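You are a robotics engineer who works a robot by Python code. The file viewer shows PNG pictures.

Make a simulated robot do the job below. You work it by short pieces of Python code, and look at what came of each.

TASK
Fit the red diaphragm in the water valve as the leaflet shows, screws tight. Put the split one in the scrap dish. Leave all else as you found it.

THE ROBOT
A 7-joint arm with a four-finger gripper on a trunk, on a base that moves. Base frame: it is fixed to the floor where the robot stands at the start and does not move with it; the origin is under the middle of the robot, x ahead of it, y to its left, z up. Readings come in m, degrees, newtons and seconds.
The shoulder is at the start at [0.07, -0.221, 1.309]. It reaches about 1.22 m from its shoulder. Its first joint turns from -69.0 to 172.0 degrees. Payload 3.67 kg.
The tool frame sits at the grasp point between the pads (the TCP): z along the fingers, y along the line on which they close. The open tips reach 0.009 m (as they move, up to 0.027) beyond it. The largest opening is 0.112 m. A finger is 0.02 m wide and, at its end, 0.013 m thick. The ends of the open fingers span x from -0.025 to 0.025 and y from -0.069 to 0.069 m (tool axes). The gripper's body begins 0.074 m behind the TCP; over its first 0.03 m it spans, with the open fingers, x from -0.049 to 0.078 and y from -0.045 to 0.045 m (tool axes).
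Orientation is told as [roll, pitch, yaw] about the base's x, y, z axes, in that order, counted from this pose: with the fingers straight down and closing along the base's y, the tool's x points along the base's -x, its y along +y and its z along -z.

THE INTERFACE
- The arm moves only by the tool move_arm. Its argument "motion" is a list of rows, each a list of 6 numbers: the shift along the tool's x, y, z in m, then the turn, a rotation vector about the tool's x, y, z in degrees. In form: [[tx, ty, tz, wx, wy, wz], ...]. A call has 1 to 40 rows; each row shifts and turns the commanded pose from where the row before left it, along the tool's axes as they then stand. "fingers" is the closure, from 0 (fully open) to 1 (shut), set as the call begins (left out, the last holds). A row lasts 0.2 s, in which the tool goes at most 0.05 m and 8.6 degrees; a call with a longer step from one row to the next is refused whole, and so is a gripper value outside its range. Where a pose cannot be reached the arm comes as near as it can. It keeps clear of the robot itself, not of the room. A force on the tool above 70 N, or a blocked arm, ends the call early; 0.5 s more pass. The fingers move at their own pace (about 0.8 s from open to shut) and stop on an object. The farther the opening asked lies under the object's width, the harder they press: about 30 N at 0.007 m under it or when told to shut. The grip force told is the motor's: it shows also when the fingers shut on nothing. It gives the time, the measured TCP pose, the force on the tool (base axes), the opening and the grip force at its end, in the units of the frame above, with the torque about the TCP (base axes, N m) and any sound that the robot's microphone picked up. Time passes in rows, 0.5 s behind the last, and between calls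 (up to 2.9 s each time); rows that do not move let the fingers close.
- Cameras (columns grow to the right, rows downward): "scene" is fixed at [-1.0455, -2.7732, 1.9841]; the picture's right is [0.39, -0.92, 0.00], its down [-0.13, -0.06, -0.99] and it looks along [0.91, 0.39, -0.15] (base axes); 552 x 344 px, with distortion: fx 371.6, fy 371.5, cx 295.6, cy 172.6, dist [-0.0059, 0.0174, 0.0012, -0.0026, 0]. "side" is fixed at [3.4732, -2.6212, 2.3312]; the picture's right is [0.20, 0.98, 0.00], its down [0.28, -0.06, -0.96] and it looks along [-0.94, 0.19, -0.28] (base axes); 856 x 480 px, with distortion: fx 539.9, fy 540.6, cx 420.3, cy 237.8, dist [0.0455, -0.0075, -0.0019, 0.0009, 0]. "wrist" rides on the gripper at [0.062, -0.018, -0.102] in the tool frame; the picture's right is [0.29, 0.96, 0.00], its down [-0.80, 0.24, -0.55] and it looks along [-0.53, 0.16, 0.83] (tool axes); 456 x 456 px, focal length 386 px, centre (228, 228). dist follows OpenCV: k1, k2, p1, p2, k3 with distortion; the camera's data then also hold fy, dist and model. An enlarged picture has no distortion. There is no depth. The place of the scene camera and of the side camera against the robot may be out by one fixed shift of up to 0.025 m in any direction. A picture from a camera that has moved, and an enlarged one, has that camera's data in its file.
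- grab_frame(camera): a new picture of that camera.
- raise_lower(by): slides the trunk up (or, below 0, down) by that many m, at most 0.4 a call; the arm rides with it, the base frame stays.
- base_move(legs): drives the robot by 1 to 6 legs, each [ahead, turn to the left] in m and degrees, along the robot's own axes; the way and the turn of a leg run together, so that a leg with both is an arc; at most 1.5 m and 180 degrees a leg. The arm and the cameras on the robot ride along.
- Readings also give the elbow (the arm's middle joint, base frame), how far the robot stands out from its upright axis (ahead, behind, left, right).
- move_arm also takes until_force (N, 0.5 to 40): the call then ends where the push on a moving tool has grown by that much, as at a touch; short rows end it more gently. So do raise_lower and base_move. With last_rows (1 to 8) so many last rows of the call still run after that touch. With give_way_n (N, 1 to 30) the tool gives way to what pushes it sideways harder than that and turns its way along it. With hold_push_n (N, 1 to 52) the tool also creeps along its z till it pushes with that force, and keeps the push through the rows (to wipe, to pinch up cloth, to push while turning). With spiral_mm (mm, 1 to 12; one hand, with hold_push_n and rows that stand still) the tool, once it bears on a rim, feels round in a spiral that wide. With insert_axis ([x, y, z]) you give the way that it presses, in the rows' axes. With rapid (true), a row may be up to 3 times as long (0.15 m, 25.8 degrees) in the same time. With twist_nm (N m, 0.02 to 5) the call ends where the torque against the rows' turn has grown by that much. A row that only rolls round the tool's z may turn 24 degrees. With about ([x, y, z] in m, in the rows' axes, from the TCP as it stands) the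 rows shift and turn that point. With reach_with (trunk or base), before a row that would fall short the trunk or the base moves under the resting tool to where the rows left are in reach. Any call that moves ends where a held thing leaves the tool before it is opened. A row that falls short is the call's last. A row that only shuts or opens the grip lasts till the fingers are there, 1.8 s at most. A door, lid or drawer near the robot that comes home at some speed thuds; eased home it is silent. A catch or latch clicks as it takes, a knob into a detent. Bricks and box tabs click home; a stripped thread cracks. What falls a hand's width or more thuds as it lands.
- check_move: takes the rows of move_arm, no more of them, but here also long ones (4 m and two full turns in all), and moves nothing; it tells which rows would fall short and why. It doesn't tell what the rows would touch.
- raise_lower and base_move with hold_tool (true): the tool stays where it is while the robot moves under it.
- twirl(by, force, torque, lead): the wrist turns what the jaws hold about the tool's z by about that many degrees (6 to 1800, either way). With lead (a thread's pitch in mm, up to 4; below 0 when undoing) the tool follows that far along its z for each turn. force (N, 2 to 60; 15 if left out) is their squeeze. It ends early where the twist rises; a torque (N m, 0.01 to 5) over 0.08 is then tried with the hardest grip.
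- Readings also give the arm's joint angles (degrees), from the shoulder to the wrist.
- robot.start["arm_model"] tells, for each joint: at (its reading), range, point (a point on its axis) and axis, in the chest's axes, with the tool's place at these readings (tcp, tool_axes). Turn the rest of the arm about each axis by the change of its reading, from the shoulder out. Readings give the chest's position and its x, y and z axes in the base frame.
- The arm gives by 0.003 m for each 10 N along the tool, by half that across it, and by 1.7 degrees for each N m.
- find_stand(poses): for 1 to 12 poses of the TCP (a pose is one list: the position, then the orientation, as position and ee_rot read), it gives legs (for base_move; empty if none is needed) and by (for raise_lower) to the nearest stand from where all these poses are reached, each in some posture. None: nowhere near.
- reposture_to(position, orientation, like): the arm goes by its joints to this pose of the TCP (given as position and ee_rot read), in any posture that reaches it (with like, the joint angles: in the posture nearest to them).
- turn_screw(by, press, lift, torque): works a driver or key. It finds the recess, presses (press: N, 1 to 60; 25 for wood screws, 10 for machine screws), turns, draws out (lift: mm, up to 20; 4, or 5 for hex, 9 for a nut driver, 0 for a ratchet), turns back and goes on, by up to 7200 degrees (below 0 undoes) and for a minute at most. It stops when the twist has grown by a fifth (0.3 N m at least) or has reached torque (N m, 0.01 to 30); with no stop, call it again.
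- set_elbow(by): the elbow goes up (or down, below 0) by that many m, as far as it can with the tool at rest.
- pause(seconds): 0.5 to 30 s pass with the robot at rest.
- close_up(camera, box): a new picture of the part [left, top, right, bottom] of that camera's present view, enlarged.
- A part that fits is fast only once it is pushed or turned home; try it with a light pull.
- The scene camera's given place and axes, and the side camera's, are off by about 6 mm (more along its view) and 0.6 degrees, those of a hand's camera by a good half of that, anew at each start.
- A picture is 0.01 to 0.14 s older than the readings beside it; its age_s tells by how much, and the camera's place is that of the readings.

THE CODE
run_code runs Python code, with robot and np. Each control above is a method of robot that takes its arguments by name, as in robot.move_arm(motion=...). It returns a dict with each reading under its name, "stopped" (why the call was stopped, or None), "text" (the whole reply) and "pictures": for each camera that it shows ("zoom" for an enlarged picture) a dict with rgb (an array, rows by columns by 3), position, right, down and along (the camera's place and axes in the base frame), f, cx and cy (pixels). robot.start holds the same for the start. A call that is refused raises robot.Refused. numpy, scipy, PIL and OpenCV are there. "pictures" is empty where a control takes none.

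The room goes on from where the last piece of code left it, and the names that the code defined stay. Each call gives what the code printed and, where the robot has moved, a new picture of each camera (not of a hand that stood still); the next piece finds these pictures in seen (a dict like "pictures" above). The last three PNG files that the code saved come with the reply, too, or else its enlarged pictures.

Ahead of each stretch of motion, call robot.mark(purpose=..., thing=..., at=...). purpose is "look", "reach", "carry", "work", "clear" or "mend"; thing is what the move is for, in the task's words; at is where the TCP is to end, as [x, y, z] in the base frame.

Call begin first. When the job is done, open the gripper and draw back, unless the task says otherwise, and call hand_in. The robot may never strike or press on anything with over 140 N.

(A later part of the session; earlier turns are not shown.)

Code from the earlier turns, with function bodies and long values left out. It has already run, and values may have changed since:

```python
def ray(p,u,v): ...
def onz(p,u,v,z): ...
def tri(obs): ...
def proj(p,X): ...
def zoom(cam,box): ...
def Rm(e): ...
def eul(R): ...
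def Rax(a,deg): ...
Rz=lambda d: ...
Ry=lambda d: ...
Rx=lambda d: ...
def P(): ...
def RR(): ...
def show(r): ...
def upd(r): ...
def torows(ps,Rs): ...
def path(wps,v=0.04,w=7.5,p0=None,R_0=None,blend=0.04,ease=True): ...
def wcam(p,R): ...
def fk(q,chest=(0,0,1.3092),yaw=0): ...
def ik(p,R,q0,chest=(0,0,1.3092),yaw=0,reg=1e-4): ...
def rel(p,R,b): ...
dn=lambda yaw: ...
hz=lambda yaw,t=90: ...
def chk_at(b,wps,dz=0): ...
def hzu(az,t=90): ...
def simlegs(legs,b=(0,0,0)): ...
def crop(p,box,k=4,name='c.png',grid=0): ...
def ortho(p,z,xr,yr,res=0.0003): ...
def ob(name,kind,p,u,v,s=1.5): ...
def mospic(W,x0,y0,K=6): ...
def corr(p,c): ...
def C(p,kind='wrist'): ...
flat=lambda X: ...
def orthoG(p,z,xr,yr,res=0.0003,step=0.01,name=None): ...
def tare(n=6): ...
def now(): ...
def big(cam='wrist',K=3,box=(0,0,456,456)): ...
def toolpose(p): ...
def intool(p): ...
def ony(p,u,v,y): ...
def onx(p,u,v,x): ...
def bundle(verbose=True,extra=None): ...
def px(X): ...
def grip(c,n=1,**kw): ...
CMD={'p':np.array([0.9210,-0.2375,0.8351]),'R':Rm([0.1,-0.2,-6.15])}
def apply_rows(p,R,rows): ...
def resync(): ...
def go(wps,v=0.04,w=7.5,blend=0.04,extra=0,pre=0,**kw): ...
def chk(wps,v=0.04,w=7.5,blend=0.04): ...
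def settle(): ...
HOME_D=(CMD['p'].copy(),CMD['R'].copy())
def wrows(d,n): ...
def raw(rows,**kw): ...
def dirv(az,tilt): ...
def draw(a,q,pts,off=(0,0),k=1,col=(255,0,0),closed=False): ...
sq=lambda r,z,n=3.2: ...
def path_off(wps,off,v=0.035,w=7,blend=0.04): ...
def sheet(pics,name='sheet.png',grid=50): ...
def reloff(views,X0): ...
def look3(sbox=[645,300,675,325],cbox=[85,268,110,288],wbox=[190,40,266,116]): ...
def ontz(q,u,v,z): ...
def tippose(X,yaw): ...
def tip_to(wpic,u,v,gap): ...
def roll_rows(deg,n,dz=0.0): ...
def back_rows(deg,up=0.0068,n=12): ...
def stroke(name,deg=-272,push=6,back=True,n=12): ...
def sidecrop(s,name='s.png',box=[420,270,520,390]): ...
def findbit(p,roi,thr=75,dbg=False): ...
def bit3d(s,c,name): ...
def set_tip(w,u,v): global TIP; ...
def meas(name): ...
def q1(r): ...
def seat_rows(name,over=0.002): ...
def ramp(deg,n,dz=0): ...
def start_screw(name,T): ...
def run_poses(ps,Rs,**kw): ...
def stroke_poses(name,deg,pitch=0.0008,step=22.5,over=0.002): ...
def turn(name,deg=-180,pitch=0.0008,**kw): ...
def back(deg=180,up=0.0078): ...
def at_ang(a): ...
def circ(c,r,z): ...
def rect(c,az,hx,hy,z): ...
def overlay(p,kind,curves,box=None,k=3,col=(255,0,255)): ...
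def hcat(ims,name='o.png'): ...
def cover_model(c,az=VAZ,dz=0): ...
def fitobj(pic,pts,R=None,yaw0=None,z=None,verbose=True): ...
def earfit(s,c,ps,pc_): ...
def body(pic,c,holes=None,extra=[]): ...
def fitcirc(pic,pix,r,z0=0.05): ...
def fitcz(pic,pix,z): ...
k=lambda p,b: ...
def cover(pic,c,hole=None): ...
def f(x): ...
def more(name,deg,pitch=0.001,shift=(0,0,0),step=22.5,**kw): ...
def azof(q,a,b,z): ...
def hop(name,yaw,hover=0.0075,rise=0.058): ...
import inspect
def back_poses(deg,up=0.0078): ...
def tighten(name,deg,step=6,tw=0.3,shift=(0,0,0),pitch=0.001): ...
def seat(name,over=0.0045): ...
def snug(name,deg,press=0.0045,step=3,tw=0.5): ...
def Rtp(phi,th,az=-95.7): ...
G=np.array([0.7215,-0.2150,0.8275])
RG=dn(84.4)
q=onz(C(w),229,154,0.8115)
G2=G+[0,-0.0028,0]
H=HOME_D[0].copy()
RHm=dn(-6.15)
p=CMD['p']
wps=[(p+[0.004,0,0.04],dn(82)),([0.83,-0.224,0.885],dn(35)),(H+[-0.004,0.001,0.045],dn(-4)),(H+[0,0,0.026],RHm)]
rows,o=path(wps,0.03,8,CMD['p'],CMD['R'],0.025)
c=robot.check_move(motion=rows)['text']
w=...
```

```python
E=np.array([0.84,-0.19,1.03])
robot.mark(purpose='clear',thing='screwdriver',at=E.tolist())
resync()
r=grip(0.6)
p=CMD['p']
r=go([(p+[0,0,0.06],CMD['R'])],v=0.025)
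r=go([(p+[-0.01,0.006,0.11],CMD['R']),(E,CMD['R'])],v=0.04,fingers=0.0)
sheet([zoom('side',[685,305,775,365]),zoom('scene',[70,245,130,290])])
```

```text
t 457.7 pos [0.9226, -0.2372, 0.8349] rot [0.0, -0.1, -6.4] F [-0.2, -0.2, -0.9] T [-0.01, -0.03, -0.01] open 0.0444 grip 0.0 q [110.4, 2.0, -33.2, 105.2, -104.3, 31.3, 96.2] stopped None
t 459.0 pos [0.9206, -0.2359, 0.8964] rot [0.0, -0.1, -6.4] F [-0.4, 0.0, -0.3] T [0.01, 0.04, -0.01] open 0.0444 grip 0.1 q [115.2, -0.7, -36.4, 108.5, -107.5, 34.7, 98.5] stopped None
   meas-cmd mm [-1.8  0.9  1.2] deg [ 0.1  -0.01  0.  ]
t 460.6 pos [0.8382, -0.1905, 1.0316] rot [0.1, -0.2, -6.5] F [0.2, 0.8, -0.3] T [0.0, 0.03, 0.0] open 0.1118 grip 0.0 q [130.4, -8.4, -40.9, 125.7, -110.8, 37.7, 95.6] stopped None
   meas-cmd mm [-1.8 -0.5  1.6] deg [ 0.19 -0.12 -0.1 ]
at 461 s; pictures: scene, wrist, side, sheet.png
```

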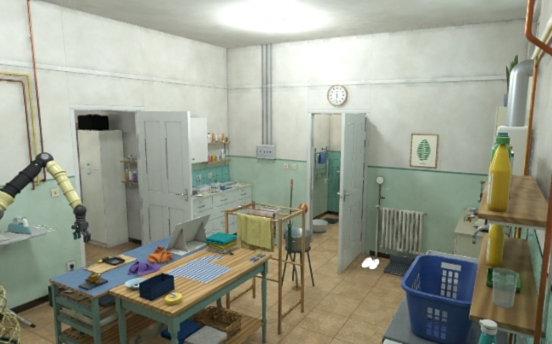

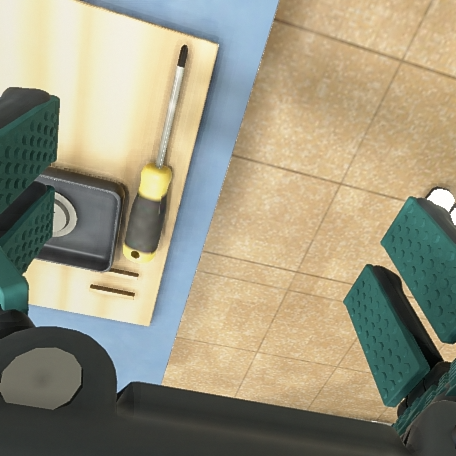

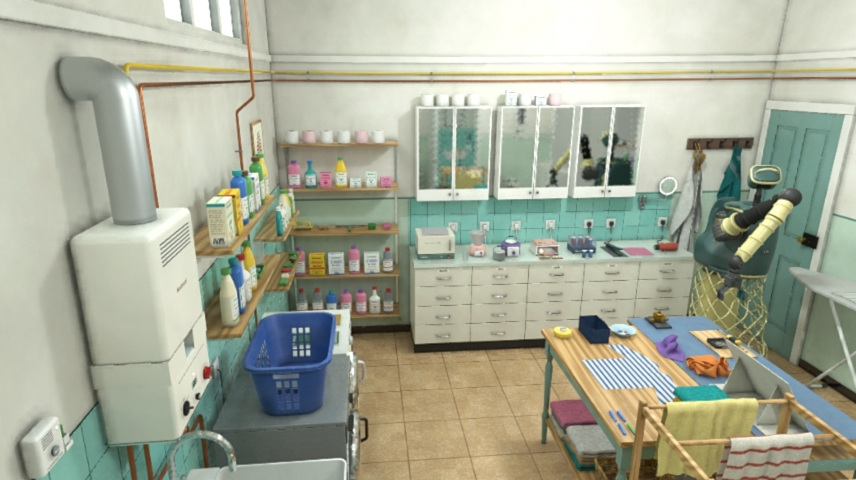

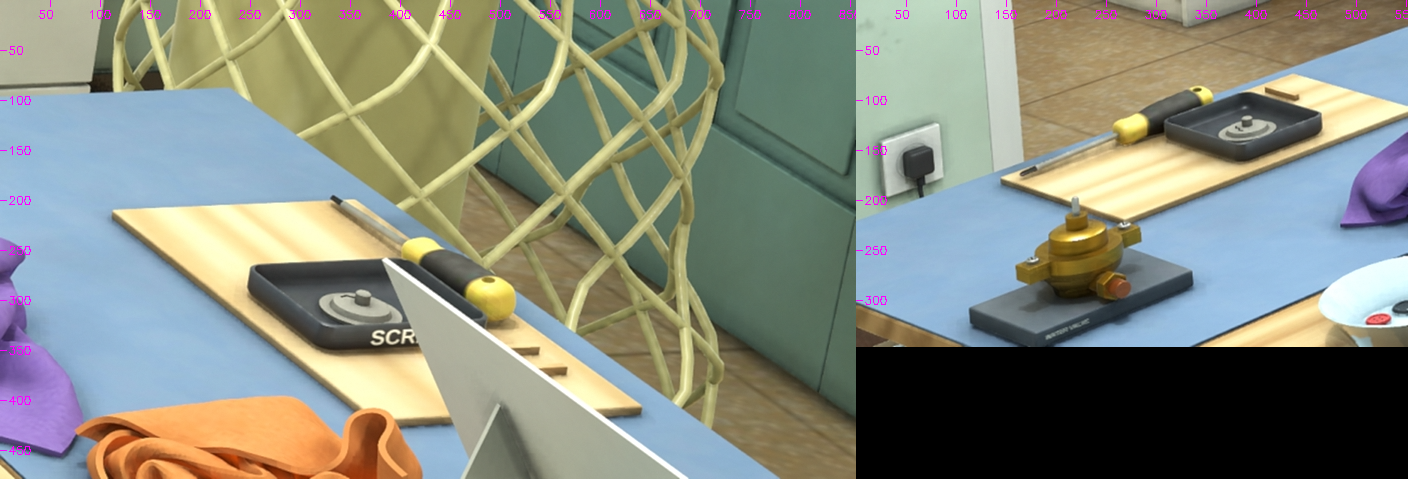

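```python
from PIL import Image
st=robot.start['pictures']
s1=robot.grab_frame(camera='side')['pictures']['side'];c1=robot.grab_frame(camera='scene')['pictures']['scene']
def cr(p,b,K): return Image.fromarray(np.asarray(p['rgb']).astype('uint8')).crop(b).resize(((b[2]-b[0])*K,(b[3]-b[1])*K),Image.BICUBIC)
b1=(540,300,800,420);b2=(40,210,300,330)
im=Image.new('RGB',(2080,960))
im.paste(cr(st['side'],b1,4),(0,0));im.paste(cr(s1,b1,4),(1040,0));im.paste(cr(st['scene'],b2,4),(0,480));im.paste(cr(c1,b2,4),(1040,480));im.save('cmp.png')
sheet([zoom('side',[645,305,675,330]),zoom('scene',[82,268,110,290])])
```

```text
at 461 s; pictures: sheet.png
```

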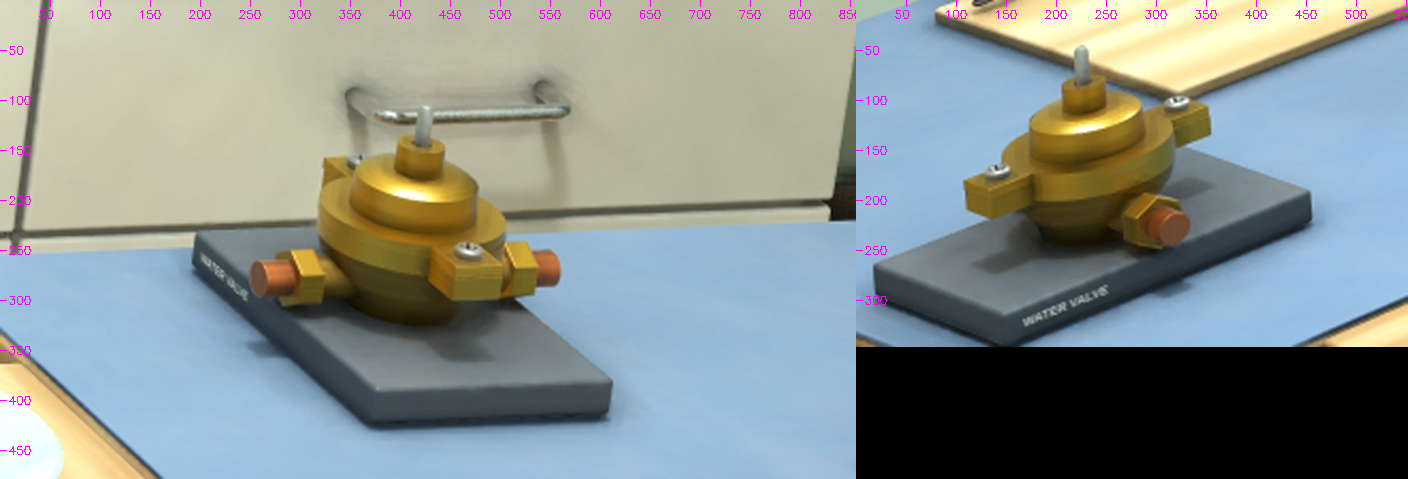

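```python
im.save('cmp2.png')
```

```text
at 461 s; pictures: none, as the robot has not moved
```

```python
import os
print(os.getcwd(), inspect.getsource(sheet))
sheet([{'rgb':np.asarray(im)}])
```

```text
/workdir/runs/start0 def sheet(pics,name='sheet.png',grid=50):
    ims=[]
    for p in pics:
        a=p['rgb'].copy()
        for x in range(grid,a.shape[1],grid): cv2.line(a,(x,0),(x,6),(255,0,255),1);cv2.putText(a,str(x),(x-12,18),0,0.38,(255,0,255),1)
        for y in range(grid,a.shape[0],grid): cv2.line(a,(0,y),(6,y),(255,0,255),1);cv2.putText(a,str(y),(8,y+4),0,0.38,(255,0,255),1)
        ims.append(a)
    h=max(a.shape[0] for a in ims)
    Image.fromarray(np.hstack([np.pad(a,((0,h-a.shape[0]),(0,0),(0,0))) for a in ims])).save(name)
at 461 s; pictures: none, as the robot has not moved
```

View /workdir/runs/start0/cmp2.png

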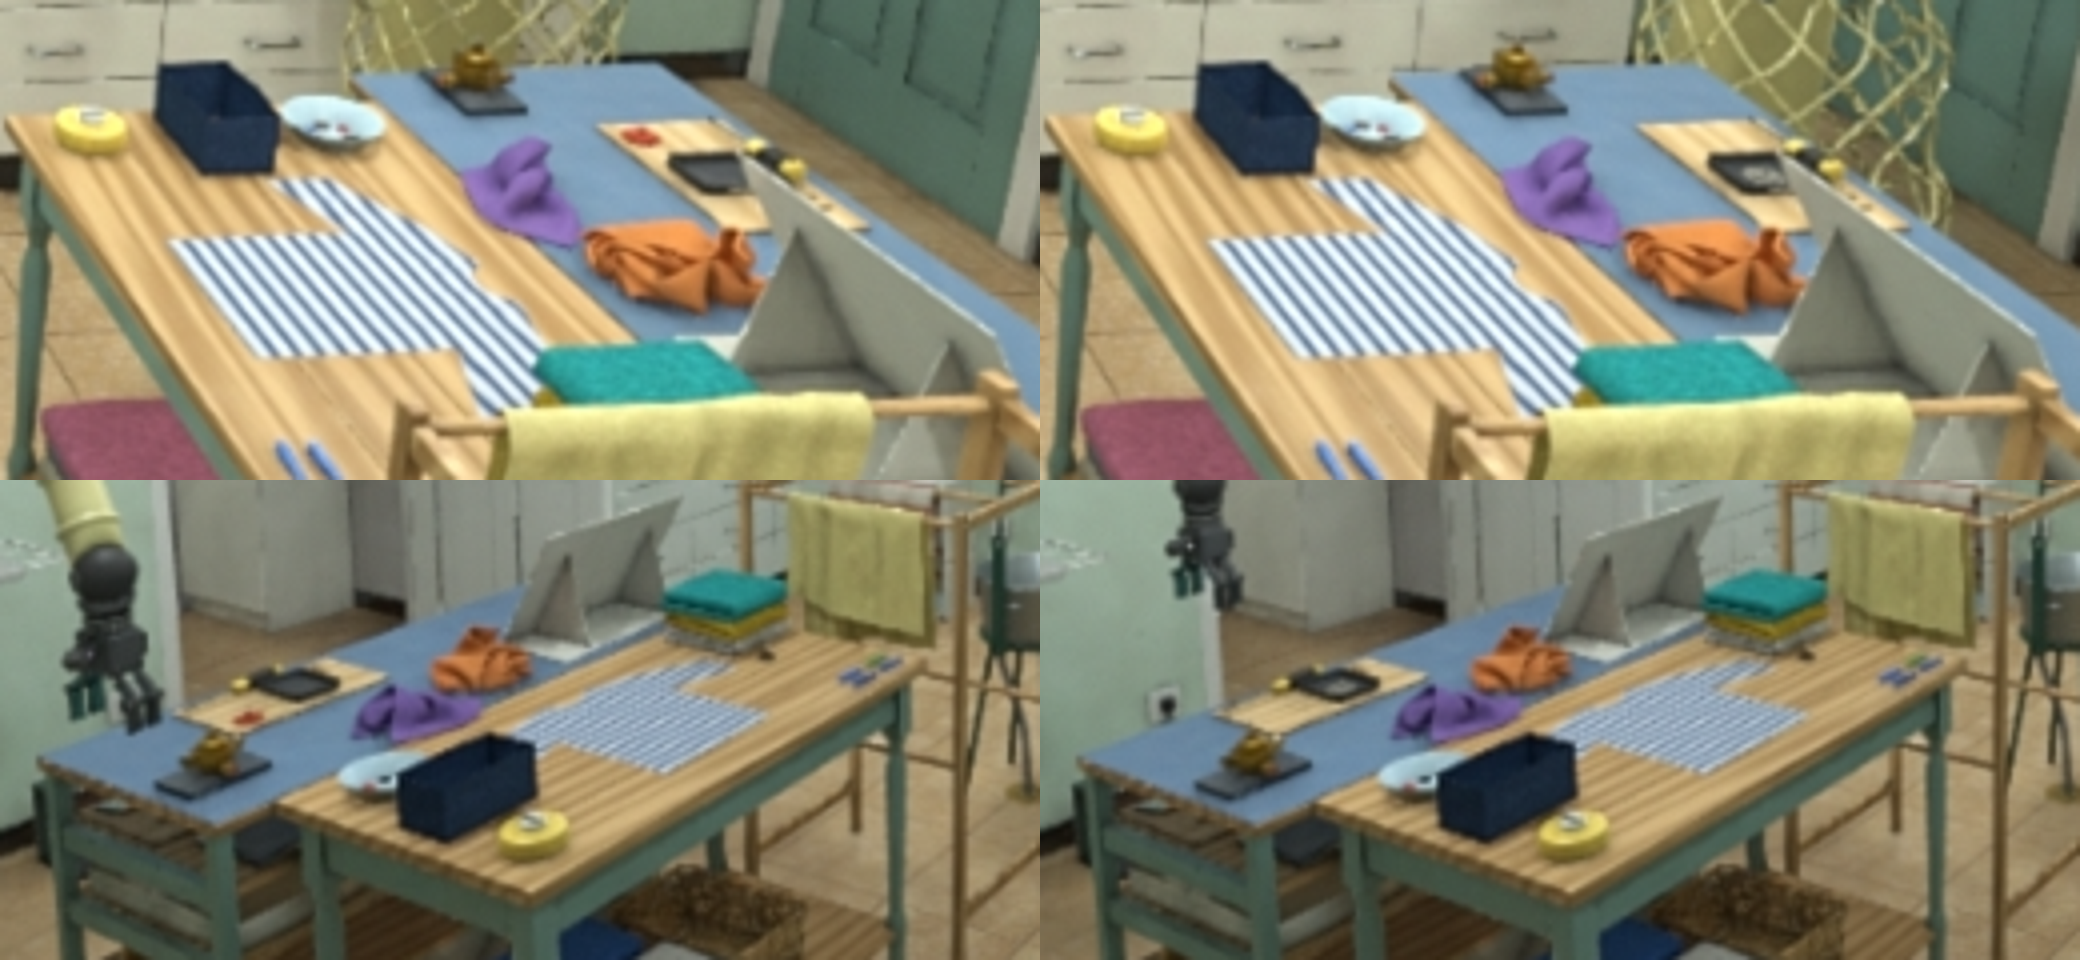

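Request:
hand_in()

```text
Handed in.
```

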